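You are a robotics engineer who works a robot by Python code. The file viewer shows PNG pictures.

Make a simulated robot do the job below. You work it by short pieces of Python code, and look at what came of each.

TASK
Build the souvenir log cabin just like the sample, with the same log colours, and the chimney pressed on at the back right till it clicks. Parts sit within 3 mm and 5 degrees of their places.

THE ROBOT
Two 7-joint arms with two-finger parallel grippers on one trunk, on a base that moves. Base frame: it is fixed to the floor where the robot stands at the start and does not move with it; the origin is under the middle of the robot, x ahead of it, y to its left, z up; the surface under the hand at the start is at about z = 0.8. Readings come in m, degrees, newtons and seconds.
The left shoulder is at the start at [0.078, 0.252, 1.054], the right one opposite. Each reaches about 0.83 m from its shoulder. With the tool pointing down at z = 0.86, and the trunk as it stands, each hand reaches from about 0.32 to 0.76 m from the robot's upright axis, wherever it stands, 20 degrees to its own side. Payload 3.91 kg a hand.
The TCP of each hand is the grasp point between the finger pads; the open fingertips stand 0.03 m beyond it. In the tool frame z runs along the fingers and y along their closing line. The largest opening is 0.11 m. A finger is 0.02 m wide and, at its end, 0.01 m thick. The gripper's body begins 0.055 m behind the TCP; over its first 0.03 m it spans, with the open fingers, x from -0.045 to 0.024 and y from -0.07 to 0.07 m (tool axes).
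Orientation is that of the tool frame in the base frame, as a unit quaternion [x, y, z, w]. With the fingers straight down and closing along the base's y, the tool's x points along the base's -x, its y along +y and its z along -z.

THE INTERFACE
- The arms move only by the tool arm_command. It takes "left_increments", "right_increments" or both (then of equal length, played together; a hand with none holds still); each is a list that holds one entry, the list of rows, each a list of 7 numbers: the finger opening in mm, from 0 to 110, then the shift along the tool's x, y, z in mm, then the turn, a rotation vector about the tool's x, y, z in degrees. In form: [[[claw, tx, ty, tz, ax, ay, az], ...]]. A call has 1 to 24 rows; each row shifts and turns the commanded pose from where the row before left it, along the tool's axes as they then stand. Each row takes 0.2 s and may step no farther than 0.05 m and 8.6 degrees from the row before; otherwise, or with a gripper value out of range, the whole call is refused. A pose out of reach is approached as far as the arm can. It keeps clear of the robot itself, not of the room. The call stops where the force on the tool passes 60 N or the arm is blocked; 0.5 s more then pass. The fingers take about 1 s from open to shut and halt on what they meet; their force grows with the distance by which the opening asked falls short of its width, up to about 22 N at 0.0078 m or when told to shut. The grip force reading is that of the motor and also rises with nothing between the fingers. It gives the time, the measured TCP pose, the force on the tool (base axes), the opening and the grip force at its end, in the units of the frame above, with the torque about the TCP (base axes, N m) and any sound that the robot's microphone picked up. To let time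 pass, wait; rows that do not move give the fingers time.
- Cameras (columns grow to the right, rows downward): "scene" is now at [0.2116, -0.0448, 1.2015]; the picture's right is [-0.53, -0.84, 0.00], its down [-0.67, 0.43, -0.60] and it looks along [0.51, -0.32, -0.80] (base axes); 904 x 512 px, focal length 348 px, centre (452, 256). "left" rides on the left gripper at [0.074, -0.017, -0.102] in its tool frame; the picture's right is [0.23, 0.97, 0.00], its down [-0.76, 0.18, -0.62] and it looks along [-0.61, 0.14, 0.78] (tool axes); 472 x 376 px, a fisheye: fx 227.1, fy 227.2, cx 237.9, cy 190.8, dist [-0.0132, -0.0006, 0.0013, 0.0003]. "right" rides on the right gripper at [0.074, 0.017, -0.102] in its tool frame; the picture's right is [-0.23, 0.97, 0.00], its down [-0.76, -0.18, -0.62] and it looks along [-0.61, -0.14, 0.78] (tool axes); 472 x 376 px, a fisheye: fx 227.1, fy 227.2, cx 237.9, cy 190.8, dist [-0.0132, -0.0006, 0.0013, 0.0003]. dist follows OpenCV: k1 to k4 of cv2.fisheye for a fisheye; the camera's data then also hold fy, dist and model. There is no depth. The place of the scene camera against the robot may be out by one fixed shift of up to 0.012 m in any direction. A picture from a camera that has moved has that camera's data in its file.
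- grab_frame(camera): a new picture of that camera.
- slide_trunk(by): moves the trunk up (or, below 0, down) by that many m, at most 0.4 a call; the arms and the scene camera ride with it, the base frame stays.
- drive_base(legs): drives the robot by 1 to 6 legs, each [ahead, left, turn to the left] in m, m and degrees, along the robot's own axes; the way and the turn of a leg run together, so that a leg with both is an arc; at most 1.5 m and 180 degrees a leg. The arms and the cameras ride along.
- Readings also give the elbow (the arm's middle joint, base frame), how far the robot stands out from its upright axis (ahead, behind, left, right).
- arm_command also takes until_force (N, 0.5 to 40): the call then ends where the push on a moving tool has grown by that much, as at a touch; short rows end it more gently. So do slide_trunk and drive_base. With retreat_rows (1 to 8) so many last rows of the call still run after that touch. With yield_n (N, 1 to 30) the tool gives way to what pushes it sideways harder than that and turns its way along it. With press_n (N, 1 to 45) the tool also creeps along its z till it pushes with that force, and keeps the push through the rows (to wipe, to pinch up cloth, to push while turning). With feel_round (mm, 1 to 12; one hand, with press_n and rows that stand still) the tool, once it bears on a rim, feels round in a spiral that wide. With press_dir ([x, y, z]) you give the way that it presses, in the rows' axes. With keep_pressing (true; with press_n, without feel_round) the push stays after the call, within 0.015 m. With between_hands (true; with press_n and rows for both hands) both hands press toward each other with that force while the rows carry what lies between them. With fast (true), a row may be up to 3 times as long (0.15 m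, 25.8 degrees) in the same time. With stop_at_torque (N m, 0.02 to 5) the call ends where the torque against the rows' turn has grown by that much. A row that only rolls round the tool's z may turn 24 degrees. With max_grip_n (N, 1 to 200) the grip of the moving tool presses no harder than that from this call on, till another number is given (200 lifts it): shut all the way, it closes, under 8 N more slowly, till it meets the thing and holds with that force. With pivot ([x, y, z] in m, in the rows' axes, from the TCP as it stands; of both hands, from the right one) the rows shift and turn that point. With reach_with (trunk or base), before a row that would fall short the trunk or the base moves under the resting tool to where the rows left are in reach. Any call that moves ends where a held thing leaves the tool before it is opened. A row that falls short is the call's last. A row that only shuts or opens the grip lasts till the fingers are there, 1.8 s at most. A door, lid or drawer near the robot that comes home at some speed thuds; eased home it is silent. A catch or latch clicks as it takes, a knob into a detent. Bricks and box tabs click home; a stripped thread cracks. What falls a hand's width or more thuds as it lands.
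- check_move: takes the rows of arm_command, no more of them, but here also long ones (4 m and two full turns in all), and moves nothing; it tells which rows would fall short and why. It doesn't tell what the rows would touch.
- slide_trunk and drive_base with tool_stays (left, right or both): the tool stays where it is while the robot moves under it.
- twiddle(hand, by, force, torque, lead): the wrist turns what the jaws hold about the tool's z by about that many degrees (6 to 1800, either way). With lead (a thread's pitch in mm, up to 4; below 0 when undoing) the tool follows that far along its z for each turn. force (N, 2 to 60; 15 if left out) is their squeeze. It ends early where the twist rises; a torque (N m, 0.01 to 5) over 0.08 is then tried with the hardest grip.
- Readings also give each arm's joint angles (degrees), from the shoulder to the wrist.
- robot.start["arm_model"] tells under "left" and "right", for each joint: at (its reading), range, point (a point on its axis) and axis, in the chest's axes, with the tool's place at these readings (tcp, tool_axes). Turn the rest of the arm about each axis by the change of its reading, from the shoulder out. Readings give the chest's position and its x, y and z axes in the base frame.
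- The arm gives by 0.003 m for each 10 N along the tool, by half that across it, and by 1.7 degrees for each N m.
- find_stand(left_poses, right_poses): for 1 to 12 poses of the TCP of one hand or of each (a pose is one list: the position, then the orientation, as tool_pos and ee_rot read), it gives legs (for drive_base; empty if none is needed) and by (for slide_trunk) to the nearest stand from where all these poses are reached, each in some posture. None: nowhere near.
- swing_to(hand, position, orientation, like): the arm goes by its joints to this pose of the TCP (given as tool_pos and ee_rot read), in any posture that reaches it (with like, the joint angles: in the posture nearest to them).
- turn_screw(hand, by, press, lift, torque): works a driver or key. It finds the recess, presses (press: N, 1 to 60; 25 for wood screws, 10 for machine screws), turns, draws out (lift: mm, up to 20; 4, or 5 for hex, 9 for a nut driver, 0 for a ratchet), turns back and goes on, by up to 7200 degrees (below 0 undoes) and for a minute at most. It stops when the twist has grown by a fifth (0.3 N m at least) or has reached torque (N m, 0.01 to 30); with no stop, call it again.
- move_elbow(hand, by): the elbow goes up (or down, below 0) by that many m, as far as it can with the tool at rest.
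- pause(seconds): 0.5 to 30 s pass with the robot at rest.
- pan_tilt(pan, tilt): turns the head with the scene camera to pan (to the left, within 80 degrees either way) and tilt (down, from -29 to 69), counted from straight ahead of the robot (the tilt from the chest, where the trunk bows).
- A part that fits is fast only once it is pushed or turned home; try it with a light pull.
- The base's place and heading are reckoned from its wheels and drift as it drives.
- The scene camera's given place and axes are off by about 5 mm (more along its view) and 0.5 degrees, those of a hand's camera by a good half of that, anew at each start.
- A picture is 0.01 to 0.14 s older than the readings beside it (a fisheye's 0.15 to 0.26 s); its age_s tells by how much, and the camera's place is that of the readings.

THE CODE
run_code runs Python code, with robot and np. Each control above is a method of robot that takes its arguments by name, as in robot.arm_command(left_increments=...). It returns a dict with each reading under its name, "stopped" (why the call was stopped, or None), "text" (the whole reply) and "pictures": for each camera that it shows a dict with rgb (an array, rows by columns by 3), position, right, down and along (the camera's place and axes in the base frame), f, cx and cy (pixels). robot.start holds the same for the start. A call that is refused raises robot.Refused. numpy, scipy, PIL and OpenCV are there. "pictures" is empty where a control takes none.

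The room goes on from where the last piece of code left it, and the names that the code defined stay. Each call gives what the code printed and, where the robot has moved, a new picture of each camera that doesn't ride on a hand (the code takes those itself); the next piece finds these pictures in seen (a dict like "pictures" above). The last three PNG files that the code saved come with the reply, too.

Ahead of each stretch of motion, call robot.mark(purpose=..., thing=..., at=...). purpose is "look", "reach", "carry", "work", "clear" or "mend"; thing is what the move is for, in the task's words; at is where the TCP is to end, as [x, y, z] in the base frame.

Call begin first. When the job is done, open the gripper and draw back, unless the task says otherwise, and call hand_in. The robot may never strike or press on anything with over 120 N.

Request:
begin()

```text
The code runs in /workdir/runs/start0.
time_s: 0.0
left_tool_pos: [0.4318, -0.0145, 1.0927]
left_ee_rot: [0.0, 1.0, 0.0, 0.0]
left_ft_force: [-0.2, -0.5, -0.6]
left_moment: [-0.02, 0.01, 0.01]
left_gripper_width: 0.1101
left_finger_force: 0.1
left_joint angles: [139.4, 7.4, -69.8, 89.3, 107.6, -111.6, 88.3]
left_elbow: [0.3966, 0.2677, 1.1604]
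right_tool_pos: [0.3326, -0.275, 1.154]
right_ee_rot: [0.0, 1.0, 0.0, 0.0]
right_ft_force: [-0.2, 0.4, 0.5]
right_moment: [-0.01, 0.04, 0.0]
right_gripper_width: 0.1101
right_finger_force: 0.0
right_joint angles: [26.0, 129.7, 46.2, 117.0, -38.2, 97.5, -129.9]
right_elbow: [0.1256, -0.493, 1.2768]
trunk travel left (down, up): [-0.317, 0.198]
robot x, y, heading: [-0.0022, 0.0002, 0.1]
stands out: [0.487, 0.313, 0.333, 0.573]
chest position: [0.0617, -0.0002, 1.0649]
chest axes: [[0.8414, 0.0, -0.5404], [0.0, 1.0, 0.0], [0.5404, 0.0, 0.8414]]
head pan, tilt: [-32.3, 52.8]
at 0 s; pictures: scene
```

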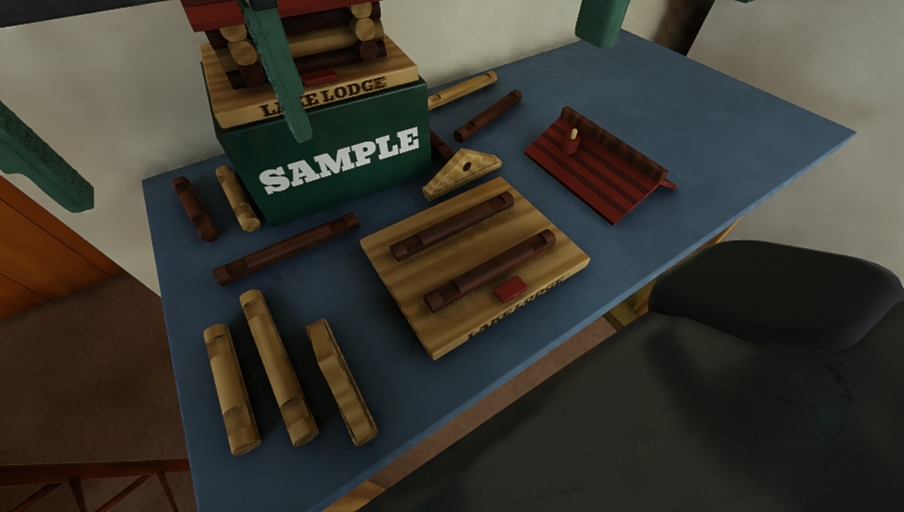

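```python
from PIL import Image
import cv2, json
print(robot.start.keys())
print(robot.start['arm_model'])
for c in ['scene','left','right']:
    r=robot.grab_frame(camera=c)
    p=r['pictures'][c]
    print(c,{k:v for k,v in p.items() if k!='rgb'})
    im=Image.fromarray(p['rgb']); im=im.resize((im.width*2,im.height*2),Image.LANCZOS); im.save(f'{c}0.png')
    globals()['P0_'+c]=p
print(r['text'])
```

```text
dict_keys(['stopped', 'text', 'time_s', 'left_tool_pos', 'left_ee_rot', 'left_ft_force', 'left_moment', 'left_gripper_width', 'left_finger_force', 'left_joint angles', 'left_elbow', 'right_tool_pos', 'right_ee_rot', 'right_ft_force', 'right_moment', 'right_gripper_width', 'right_finger_force', 'right_joint angles', 'right_elbow', 'trunk travel left (down, up)', 'robot x, y, heading', 'stands out', 'chest position', 'chest axes', 'head pan, tilt', 'pictures', 'arm_model'])
{'left': {'at': [139.43, 7.36, -69.84, 89.27, 107.57, -111.61, 88.27], 'range': [[-66.0, 170.0], [-23.0, 147.0], [-147.0, 147.0], [2.0, 144.0], [-164.0, 164.0], [-115.0, 115.0], [-172.0, 172.0]], 'point': [[0.02, 0.182, 0.0], [0.02, 0.252, 0.0], [0.0844, 0.2648, 0.0752], [0.2292, 0.2667, 0.2602], [0.2314, 0.1795, 0.3146], [0.1947, -0.0146, 0.3825], [0.2245, -0.0146, 0.3362]], 'axis': [[0.0, -1.0, 0.0], [-0.7596, 0.0, 0.6504], [-0.645, -0.1281, -0.7533], [0.7418, -0.3417, -0.577], [0.1753, 0.9293, -0.325], [-0.8411, -0.0303, -0.5401], [-0.5404, 0.0, 0.8414]], 'slides': [False, False, False, False, False, False, False], 'tcp': [0.2974, -0.0146, 0.2226], 'tool_axes': [[-0.8414, -0.0001, -0.5404], [-0.0001, 1.0, 0.0], [0.5404, 0.0, -0.8414]]}, 'right': {'at': [25.95, 129.71, 46.24, 117.01, -38.22, 97.51, -129.91], 'range': [[-66.0, 170.0], [-23.0, 147.0], [-147.0, 147.0], [2.0, 144.0], [-164.0, 164.0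], [-115.0, 115.0], [-172.0, 172.0]], 'point': [[0.02, -0.182, 0.0], [0.02, -0.252, 0.0], [-0.0079, -0.3288, 0.0574], [-0.0617, -0.4942, 0.2153], [-0.0184, -0.4337, 0.2862], [0.0786, -0.2748, 0.381], [0.1084, -0.2748, 0.3347]], 'axis': [[0.0, -1.0, 0.0], [-0.8991, 0.0, -0.4377], [-0.2796, -0.7693, 0.5745], [-0.8823, 0.4419, 0.1623], [0.4643, 0.7605, 0.4539], [-0.6454, 0.6415, -0.4146], [0.5406, 0.0002, -0.8413]], 'slides': [False, False, False, False, False, False, False], 'tcp': [0.1813, -0.2748, 0.2211], 'tool_axes': [[-0.8413, -0.0001, -0.5406], [-0.0002, 1.0, 0.0001], [0.5406, 0.0002, -0.8413]]}}
scene {'position': array([ 0.2116, -0.0448,  1.2015]), 'right': array([-0.5349, -0.8449,  0.    ]), 'down': array([-0.6733,  0.4263, -0.6041]), 'along': array([ 0.5104, -0.3231, -0.7969]), 'f': 348.3, 'cx': 452.0, 'cy': 256.0, 'age_s': 0.037}
left {'position': array([ 0.3581, -0.0314,  1.1938]), 'right': array([-2.266e-01,  9.740e-01, -4.000e-04]), 'down': array([0.7618, 0.1776, 0.623 ]), 'along': array([ 0.6068,  0.141 , -0.7822]), 'f': 227.1, 'cx': 237.9, 'cy': 190.8, 'fy': 227.2, 'dist': array([-0.0132, -0.0006,  0.0013,  0.0003]), 'model': 'fisheye', 'age_s': 0.221}
right {'position': array([ 0.2602, -0.2571,  1.2558]), 'right': array([0.228 , 0.9737, 0.002 ]), 'down': array([ 0.7609, -0.1795,  0.6235]), 'along': array([ 0.6075, -0.1406, -0.7818]), 'f': 227.1, 'cx': 237.9, 'cy': 190.8, 'fy': 227.2, 'dist': array([-0.0132, -0.0006,  0.0013,  0.0003]), 'model': 'fisheye', 'age_s': 0.167}
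taken
at 0 s; pictures: scene0.png, left0.png, right0.png
```

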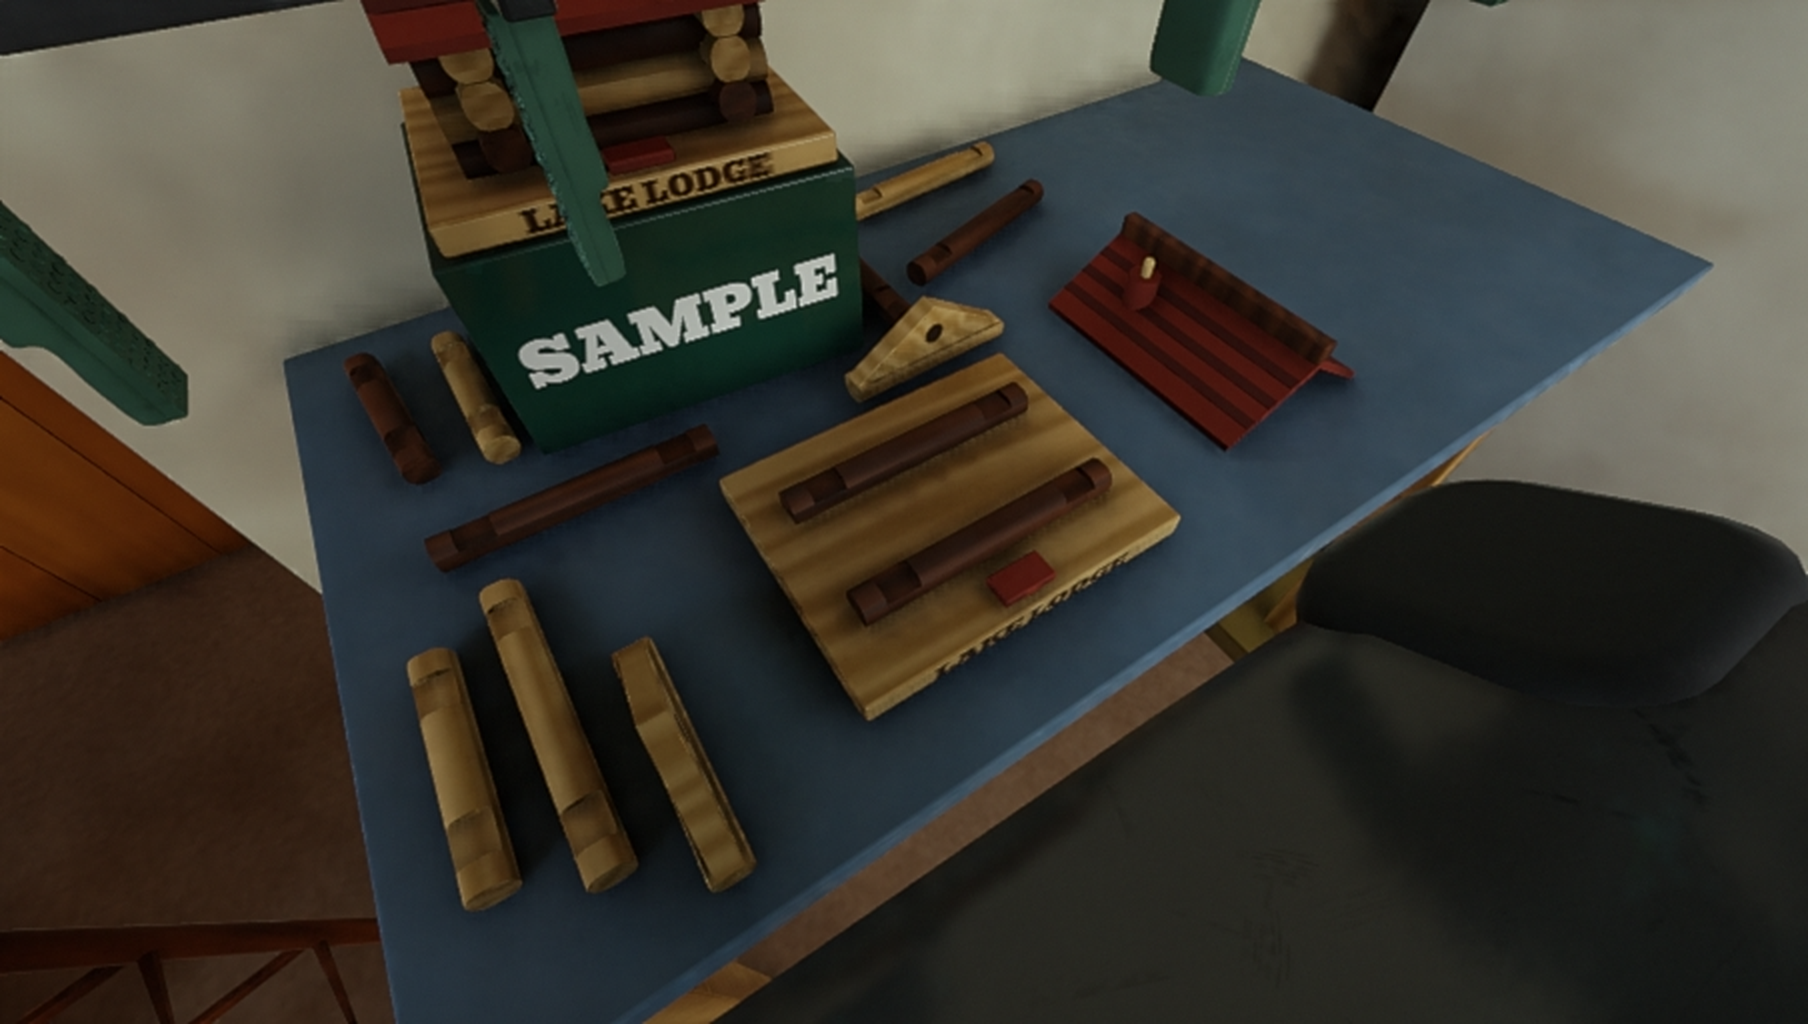

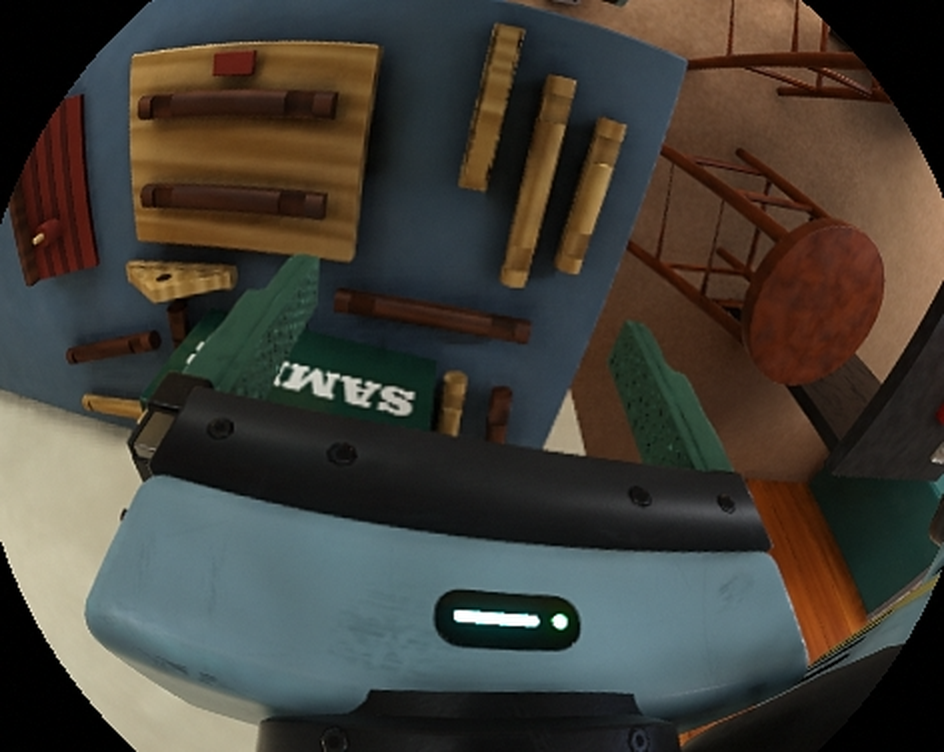

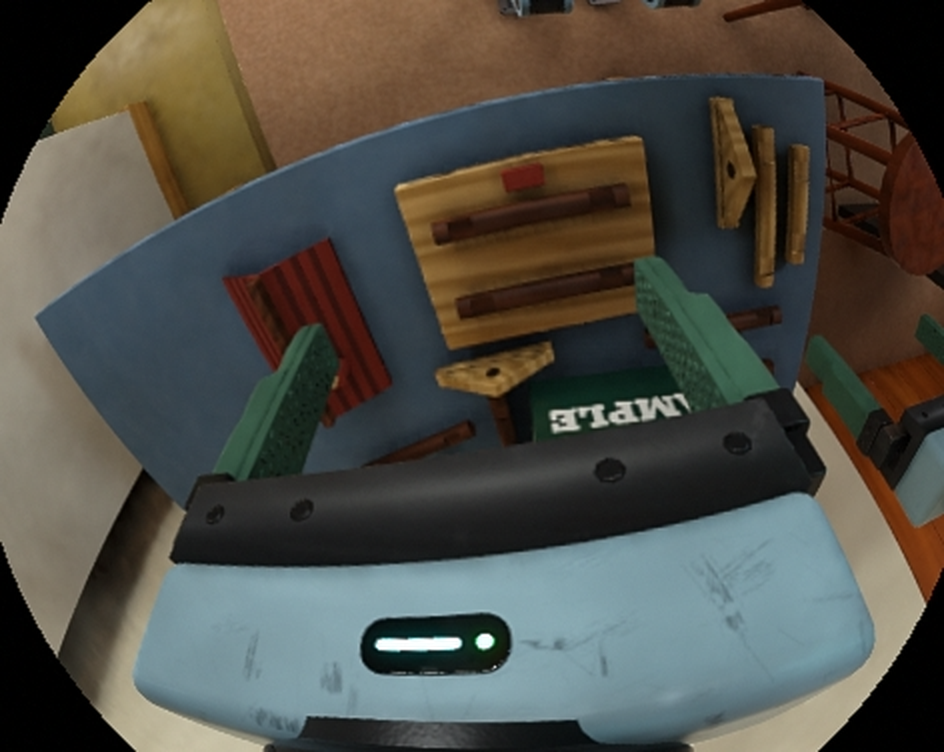

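```python
robot.mark(purpose="look", thing="sample cabin", at=[0.4318,-0.0145,1.0927])
r=robot.pan_tilt(pan=-22, tilt=33)
print(r['text'])
def save(p,name,s=2,box=None):
    im=Image.fromarray(p['rgb'])
    if box: im=im.crop(box)
    im=im.resize((int(im.width*s),int(im.height*s)),Image.LANCZOS); im.save(name)
def grab(c):
    return robot.grab_frame(camera=c)['pictures'][c]
P1=grab('scene'); print({k:v for k,v in P1.items() if k!='rgb'})
save(P1,'s1.png')
```

```text
time_s: 1.2
left_tool_pos: [0.4318, -0.0145, 1.0927]
left_ee_rot: [0.0, 1.0, 0.0, 0.0]
left_ft_force: [-1.3, -0.7, -0.1]
left_moment: [0.0, 0.0, -0.03]
left_gripper_width: 0.1101
left_finger_force: 0.1
left_joint angles: [139.4, 7.4, -69.8, 89.3, 107.6, -111.6, 88.3]
left_elbow: [0.3966, 0.2677, 1.1604]
right_tool_pos: [0.3326, -0.275, 1.154]
right_ee_rot: [0.0, 1.0, 0.0, 0.0]
right_ft_force: [0.1, -0.2, -0.1]
right_moment: [0.03, 0.0, 0.03]
right_gripper_width: 0.1101
right_finger_force: 0.0
right_joint angles: [26.0, 129.7, 46.2, 117.0, -38.2, 97.5, -129.9]
right_elbow: [0.1256, -0.493, 1.2768]
trunk travel left (down, up): [-0.317, 0.198]
robot x, y, heading: [-0.0022, 0.0002, 0.1]
stands out: [0.487, 0.313, 0.333, 0.573]
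chest position: [0.0617, -0.0002, 1.0649]
chest axes: [[0.8414, 0.0, -0.5404], [0.0, 1.0, 0.0], [0.5404, 0.0, 0.8414]]
head pan, tilt: [-22.1, 33.1]
{'position': array([ 0.2355, -0.0384,  1.2339]), 'right': array([-0.3757, -0.9267,  0.    ]), 'down': array([-0.5056,  0.205 , -0.8381]), 'along': array([ 0.7767, -0.3149, -0.5456]), 'f': 348.3, 'cx': 452.0, 'cy': 256.0, 'age_s': 0.034}
at 1 s; pictures: scene, s1.png
```

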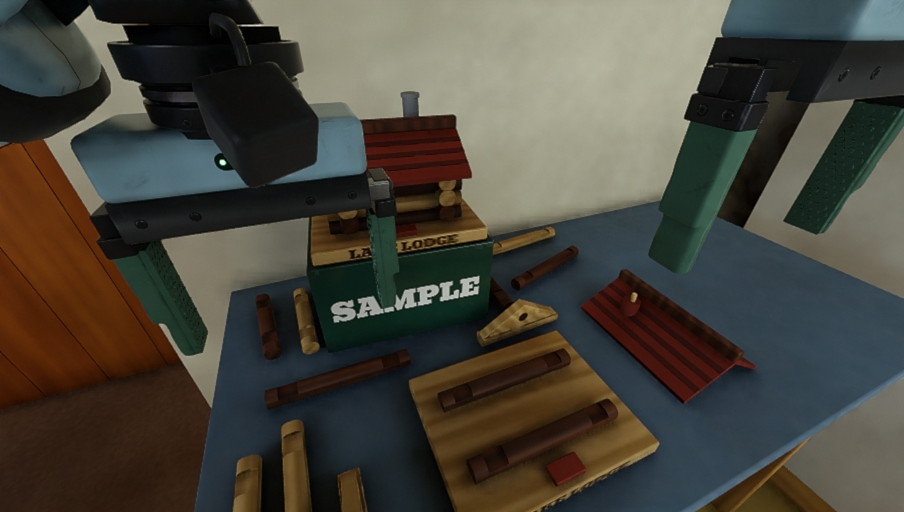

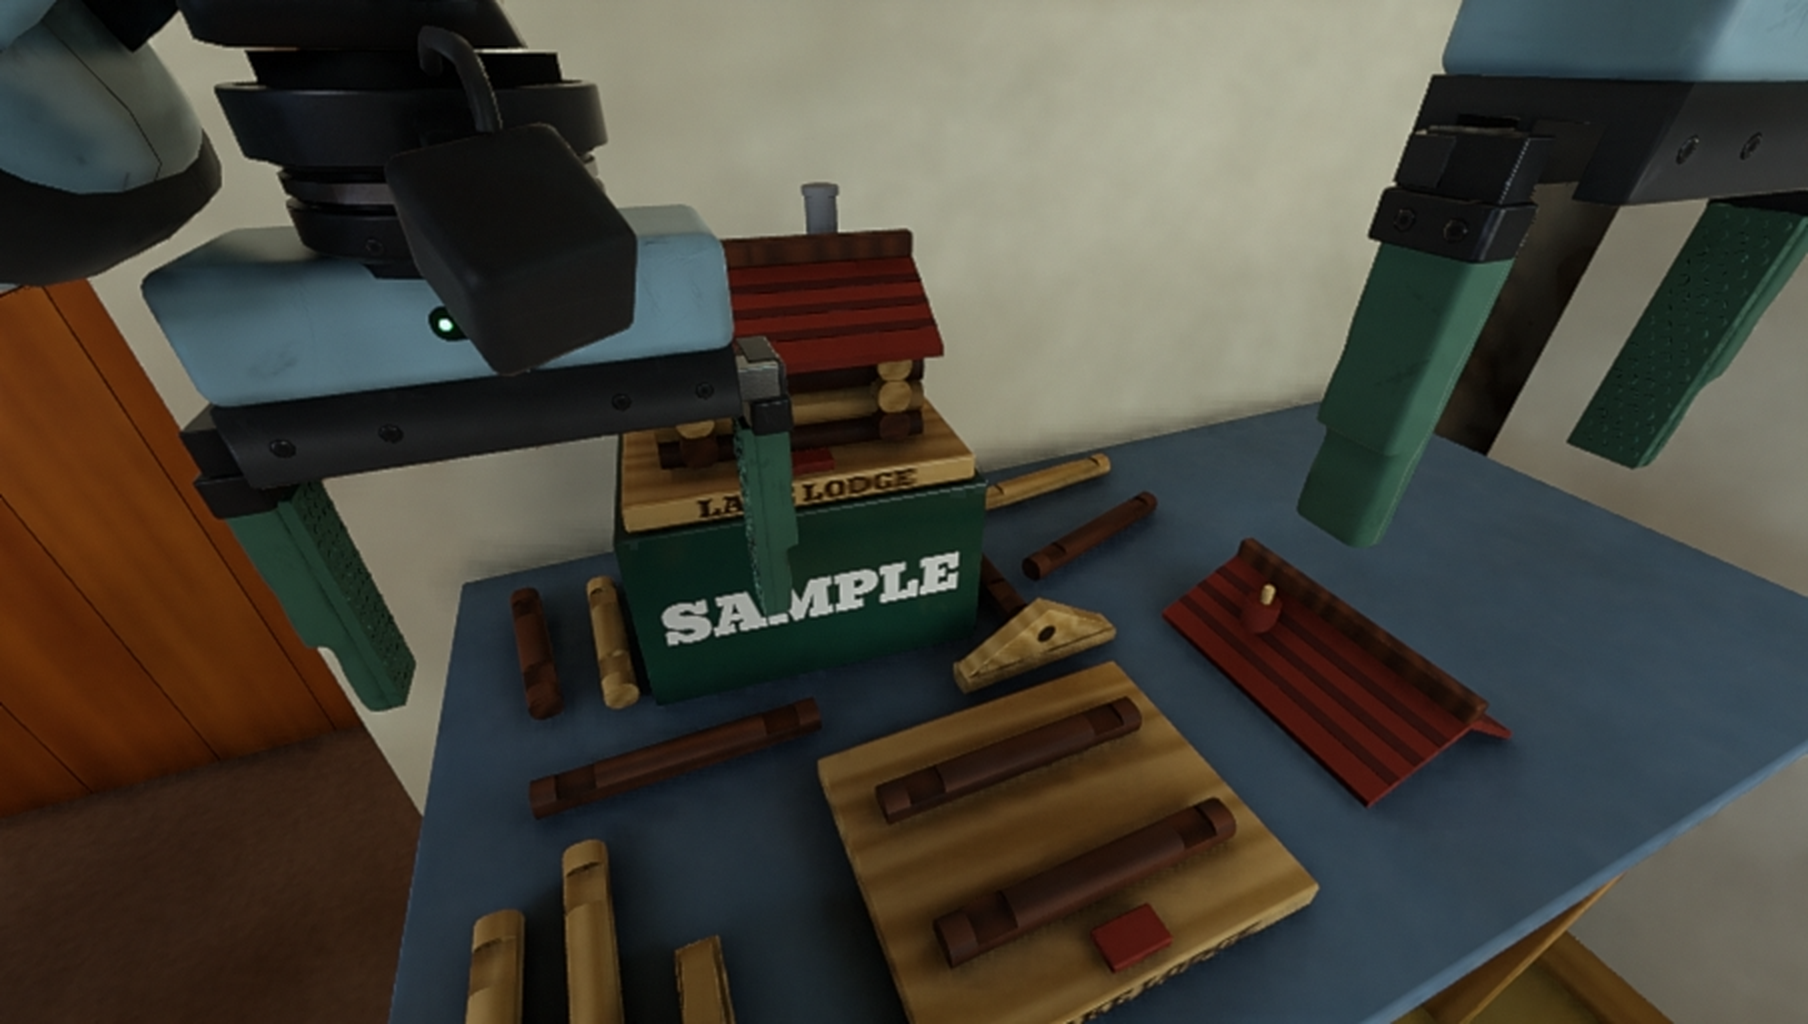

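```python
def grabn(c,n=6):
    ps=[grab(c) for i in range(n)]
    p=dict(ps[-1]); p['rgb']=np.clip(np.mean([q['rgb'].astype(float) for q in ps],0)+.5,0,255).astype(np.uint8); return p
def save(p,name,s=2,box=None,g=1.0):
    a=p['rgb'] if isinstance(p,dict) else p
    if g!=1.0: a=(255*(a/255.)**g).astype(np.uint8)
    im=Image.fromarray(a)
    if box: im=im.crop(box)
    im=im.resize((int(im.width*s),int(im.height*s)),Image.BICUBIC); im.save(name)
P1=grabn('scene')
save(P1,'a.png',7,(300,80,520,280),.6)
save(P0_scene,'b.png',6,(170,0,450,150),.6)
save(P1,'c.png',6,(460,200,760,410),.6)
```

```text
at 1 s; pictures: a.png, b.png, c.png
```

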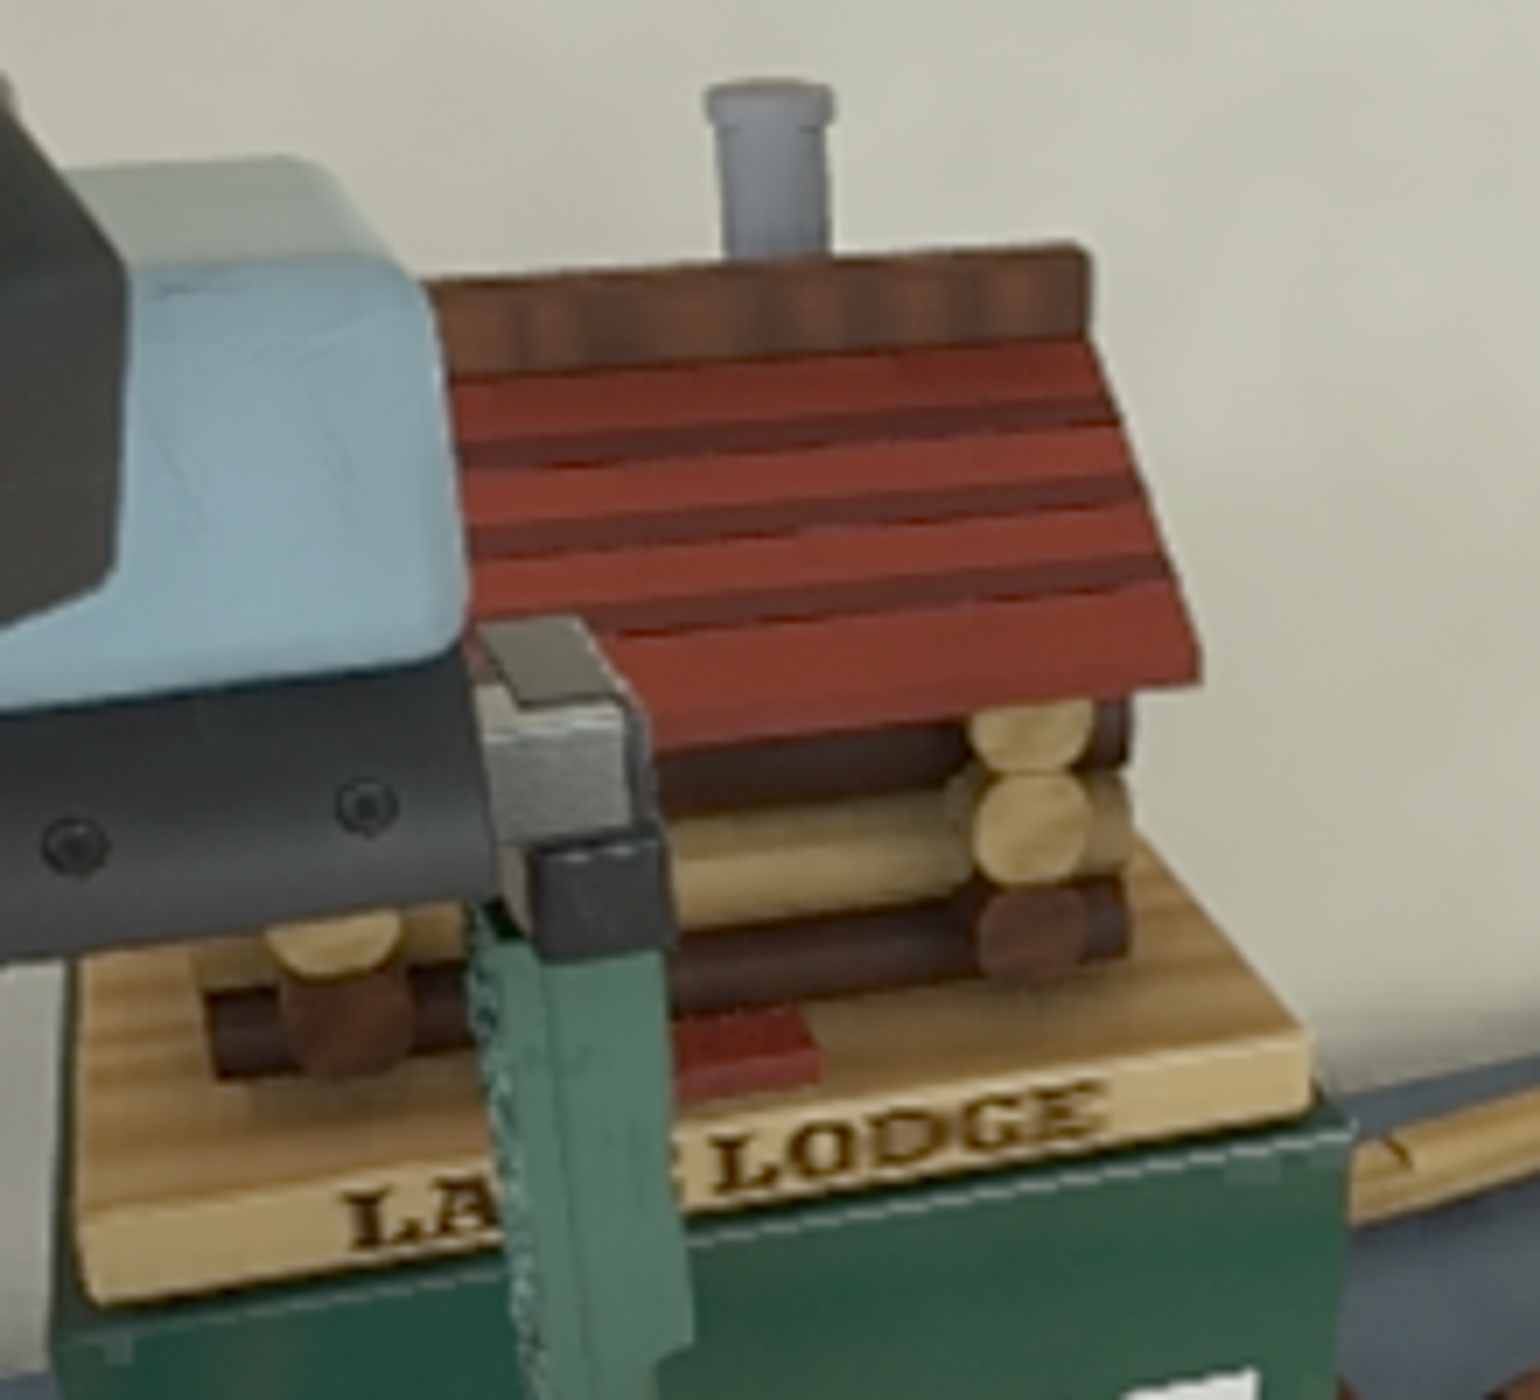

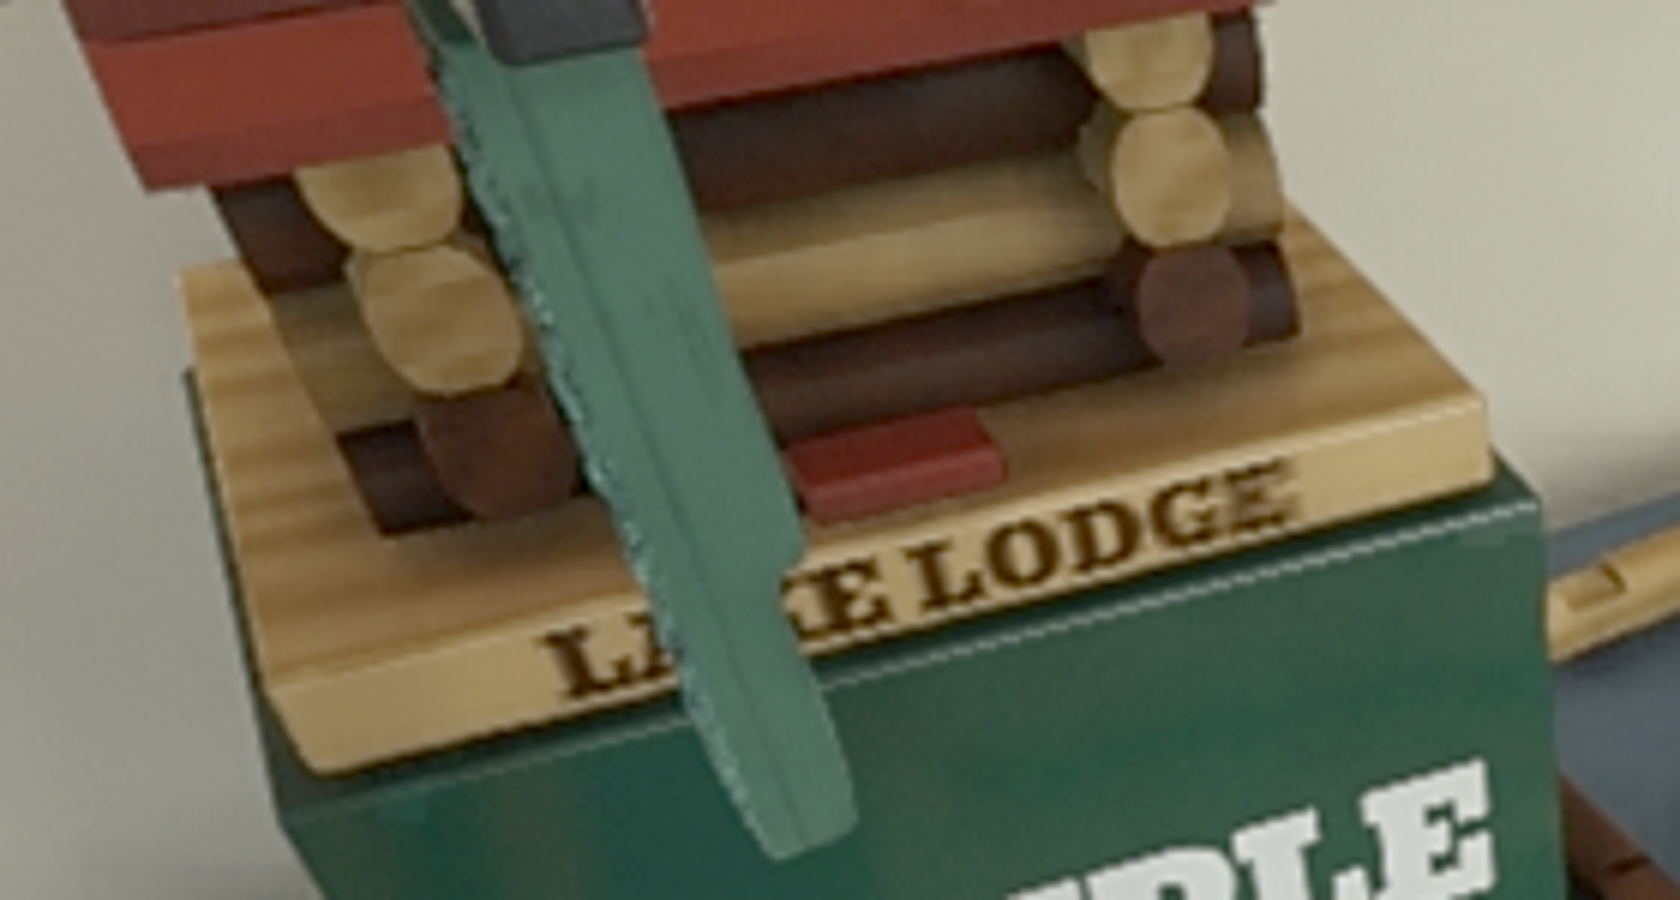

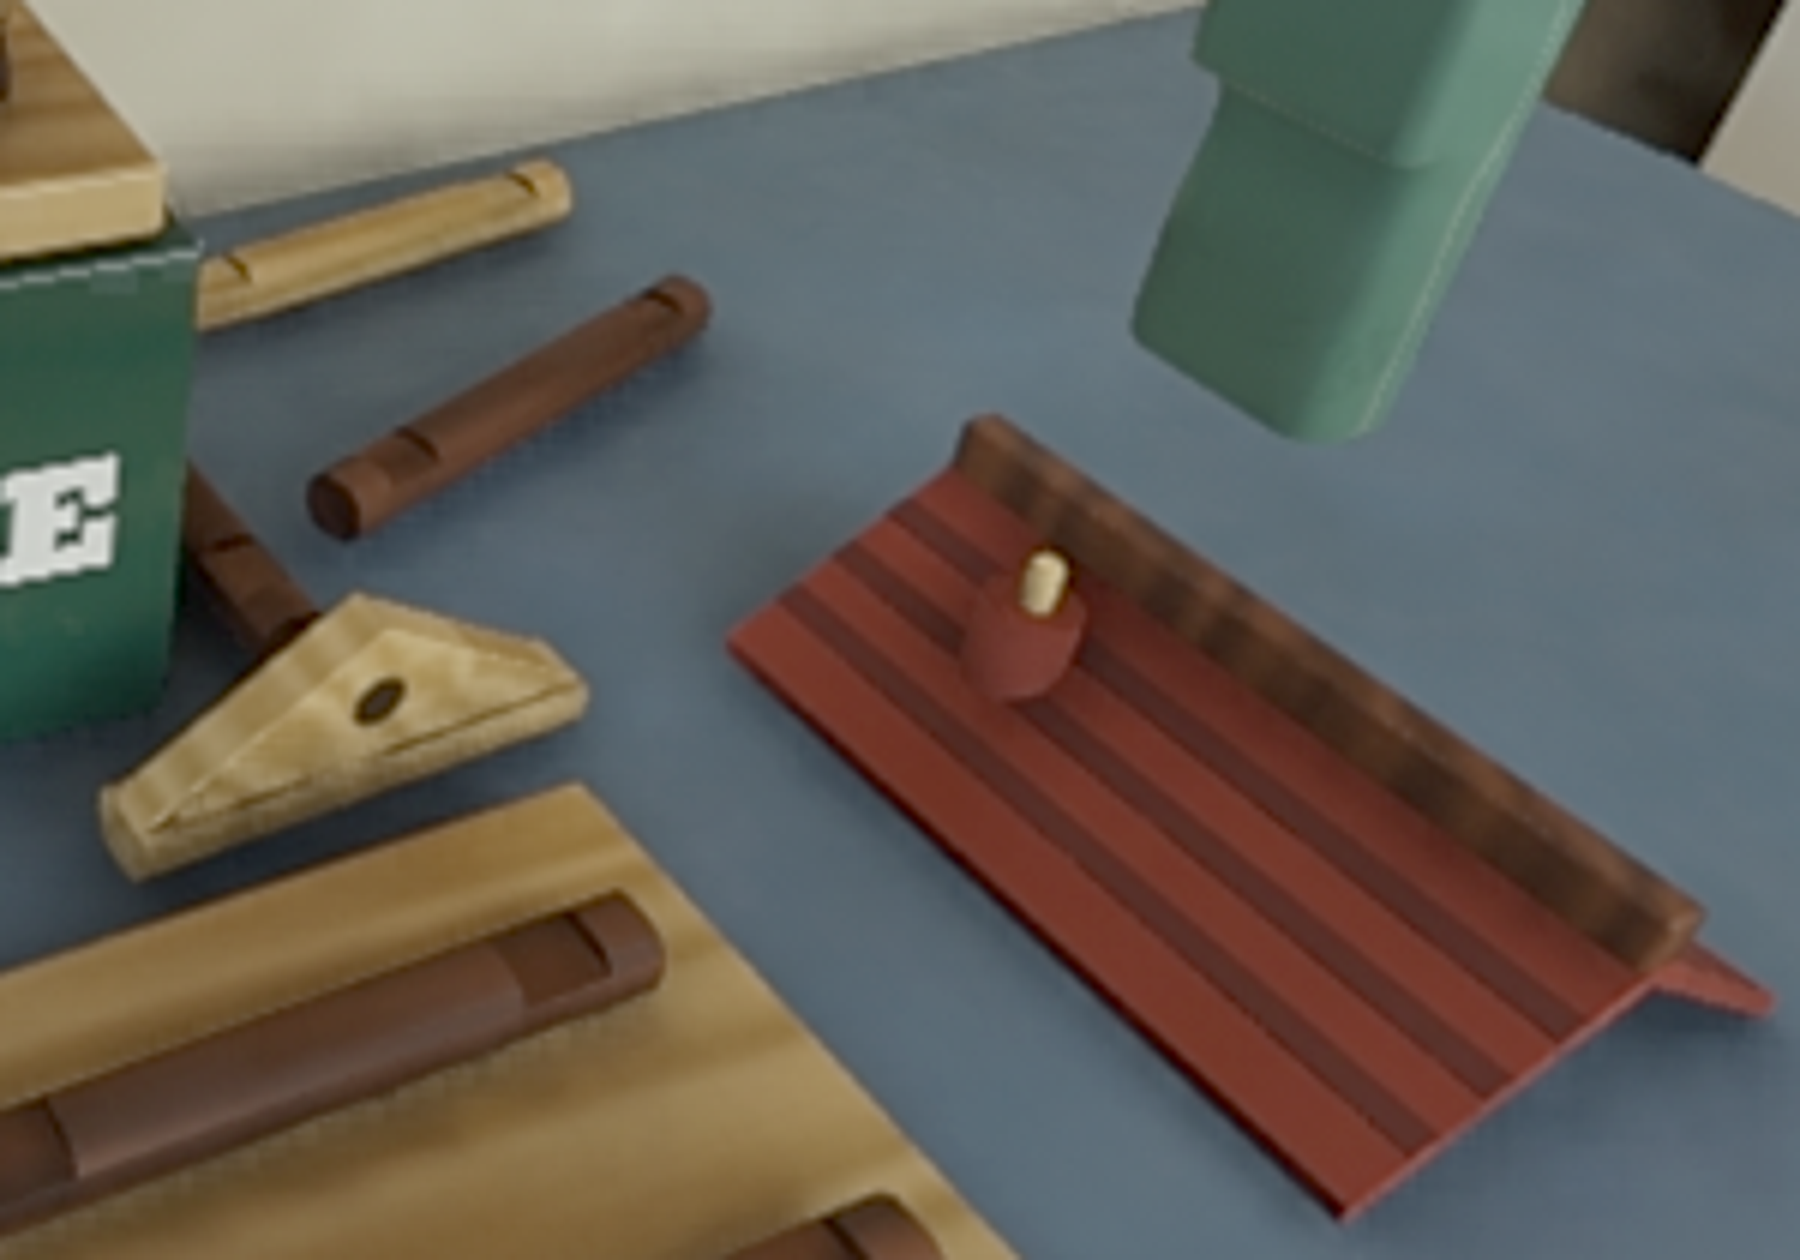

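```python
from scipy.spatial.transform import Rotation as Rot
from scipy.optimize import least_squares
def camR(p): return np.array([p['right'],p['down'],p['along']],float)
def proj(p,X):
    X=np.asarray(X,float); c=(X-np.asarray(p['position']))@camR(p).T
    if p.get('model')=='fisheye':
        r=np.hypot(c[...,0],c[...,1]); th=np.arctan2(r,c[...,2]); k=p['dist']
        td=th*(1+k[0]*th**2+k[1]*th**4+k[2]*th**6+k[3]*th**8); s=td/np.maximum(r,1e-12)
        return np.stack([p['f']*c[...,0]*s+p['cx'],p['fy']*c[...,1]*s+p['cy']],-1)
    return np.stack([p['f']*c[...,0]/c[...,2]+p['cx'],p['f']*c[...,1]/c[...,2]+p['cy']],-1)
def ray(p,uv):
    u,v=uv
    if p.get('model')=='fisheye':
        x=(u-p['cx'])/p['f']; y=(v-p['cy'])/p['fy']; td=np.hypot(x,y); th=td; k=p['dist']
        for i in range(20): th=td/(1+k[0]*th**2+k[1]*th**4+k[2]*th**6+k[3]*th**8)
        d=np.array([x/max(td,1e-9)*np.sin(th),y/max(td,1e-9)*np.sin(th),np.cos(th)])
    else:
        d=np.array([(u-p['cx'])/p['f'],(v-p['cy'])/p['f'],1.]); d/=np.linalg.norm(d)
    return d@camR(p)
def hit(p,uv,z):
    d=ray(p,uv); o=np.asarray(p['position']); return o+d*(z-o[2])/d[2]
def tri(obs):
    A=np.zeros((3,3));b=np.zeros(3)
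    for p,uv in obs:
        d=ray(p,uv);M=np.eye(3)-np.outer(d,d);A+=M;b+=M@np.asarray(p['position'])
    X=np.linalg.solve(A,b); return X,[np.round(proj(p,X)-uv,1) for p,uv in obs]
def ortho(p,z,x0,x1,y0,y1,res=0.0005,g=.7,grid=0.05):
    xs=np.arange(x1,x0,-res); ys=np.arange(y1,y0,-res)
    X=np.stack(list(np.meshgrid(xs,ys,indexing='ij'))+[np.full((len(xs),len(ys)),z)],-1)
    uv=(proj(p,X)-0.5).astype(np.float32)
    im=cv2.remap(p['rgb'],uv[...,0],uv[...,1],cv2.INTER_CUBIC)
    im=np.ascontiguousarray((255*(im/255.)**g).astype(np.uint8))
    if grid:
        ov=im.copy()
        for x in np.arange(np.ceil(x0/grid)*grid,x1,grid):
            r=int(round((x1-x)/res)); cv2.line(ov,(0,r),(len(ys),r),(255,255,255),1)
        for y in np.arange(np.ceil(y0/grid)*grid,y1,grid):
            c=int(round((y1-y)/res)); cv2.line(ov,(c,0),(c,len(xs)),(255,255,255),1)
        im=cv2.addWeighted(ov,.25,im,.75,0)
        for x in np.arange(np.ceil(x0/grid)*grid,x1,grid):
            r=int(round((x1-x)/res)); cv2.putText(im,f'{x:.3f}',(2,r-2),0,.45,(255,255,0),1)
        for y in np.arange(np.ceil(y0/grid)*grid,y1,grid):
            c=int(round((y1-y)/res)); cv2.putText(im,f'{y:.3f}',(c+2,12),0,.45,(255,255,0),1)
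    return im
np.set_printoptions(precision=4,suppress=True,linewidth=160)
# plate corners (top)
L,R_,S=P0_left,P0_right,P0_scene
h=lambda a,b:(a/2,b/2)
print(tri([(S,h(868,712)),(L,h(382,45)),(R_,h(641,137))]))
print(tri([(S,h(1180,515)),(L,h(132,55)),(R_,h(395,186)),(P1,h(1318,884))]))
print(tri([(S,h(1003,353)),(L,h(137,239)),(R_,h(449,348)),(P1,h(1115,661))]))
print(tri([(S,h(720,481)),(L,h(354,260)),(P1,h(818,762))]))
print('table',tri([(S,h(1713,264)),(R_,h(37,318))]))
print('table',tri([(L,h(688,60)),(R_,h(824,78))]))
print('roof',tri([(S,h(1227,449)),(R_,h(329,238)),(L,h(81,96)),(P1,h(1370,806))]))
print('roof',tri([(S,h(1049,303)),(R_,h(392,386)),(L,h(98,265)),(P1,h(1162,614))]))
Image.fromarray(ortho(S,0.81,0.15,0.85,-0.7,0.2,0.0006)).save('o.png')
Image.fromarray(ortho(L,0.81,0.15,0.85,-0.7,0.2,0.0006)).save('o2.png')
```

```text
(array([ 0.3451, -0.1091,  0.8161]), [array([2.9, 1.6]), array([-0. ,  0.9]), array([1.1, 0.8])])
(array([ 0.3503, -0.3554,  0.8197]), [array([-0.1,  2. ]), array([-0.6,  0.1]), array([1.3, 2.3]), array([3.4, 2.1])])
(array([ 0.5454, -0.352 ,  0.8228]), [array([-0.1,  2.1]), array([-1.1,  1.4]), array([1.2, 1.3]), array([2.1, 1.8])])
(array([ 0.5199, -0.0966,  0.8554]), [array([-1.8, -0.4]), array([-0.1,  0.3]), array([1.7, 1.2])])
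table (array([ 0.302 , -1.0013,  0.8186]), [array([-3.7, -1.1]), array([-1. , -1.2])])
table (array([0.2806, 0.1353, 0.8053]), [array([ 0.9, -0.5]), array([-0.4,  0.6])])
roof (array([ 0.3855, -0.4492,  0.7998]), [array([-1. ,  1.3]), array([0.2, 0.9]), array([-0.4, -0.3]), array([ 1., -0.])])
roof (array([ 0.5951, -0.4441,  0.8037]), [array([-0.7,  2.4]), array([0.9, 0.3]), array([-1.3,  1.6]), array([1.7, 0.8])])
at 1 s; pictures: o.png, o2.png
```

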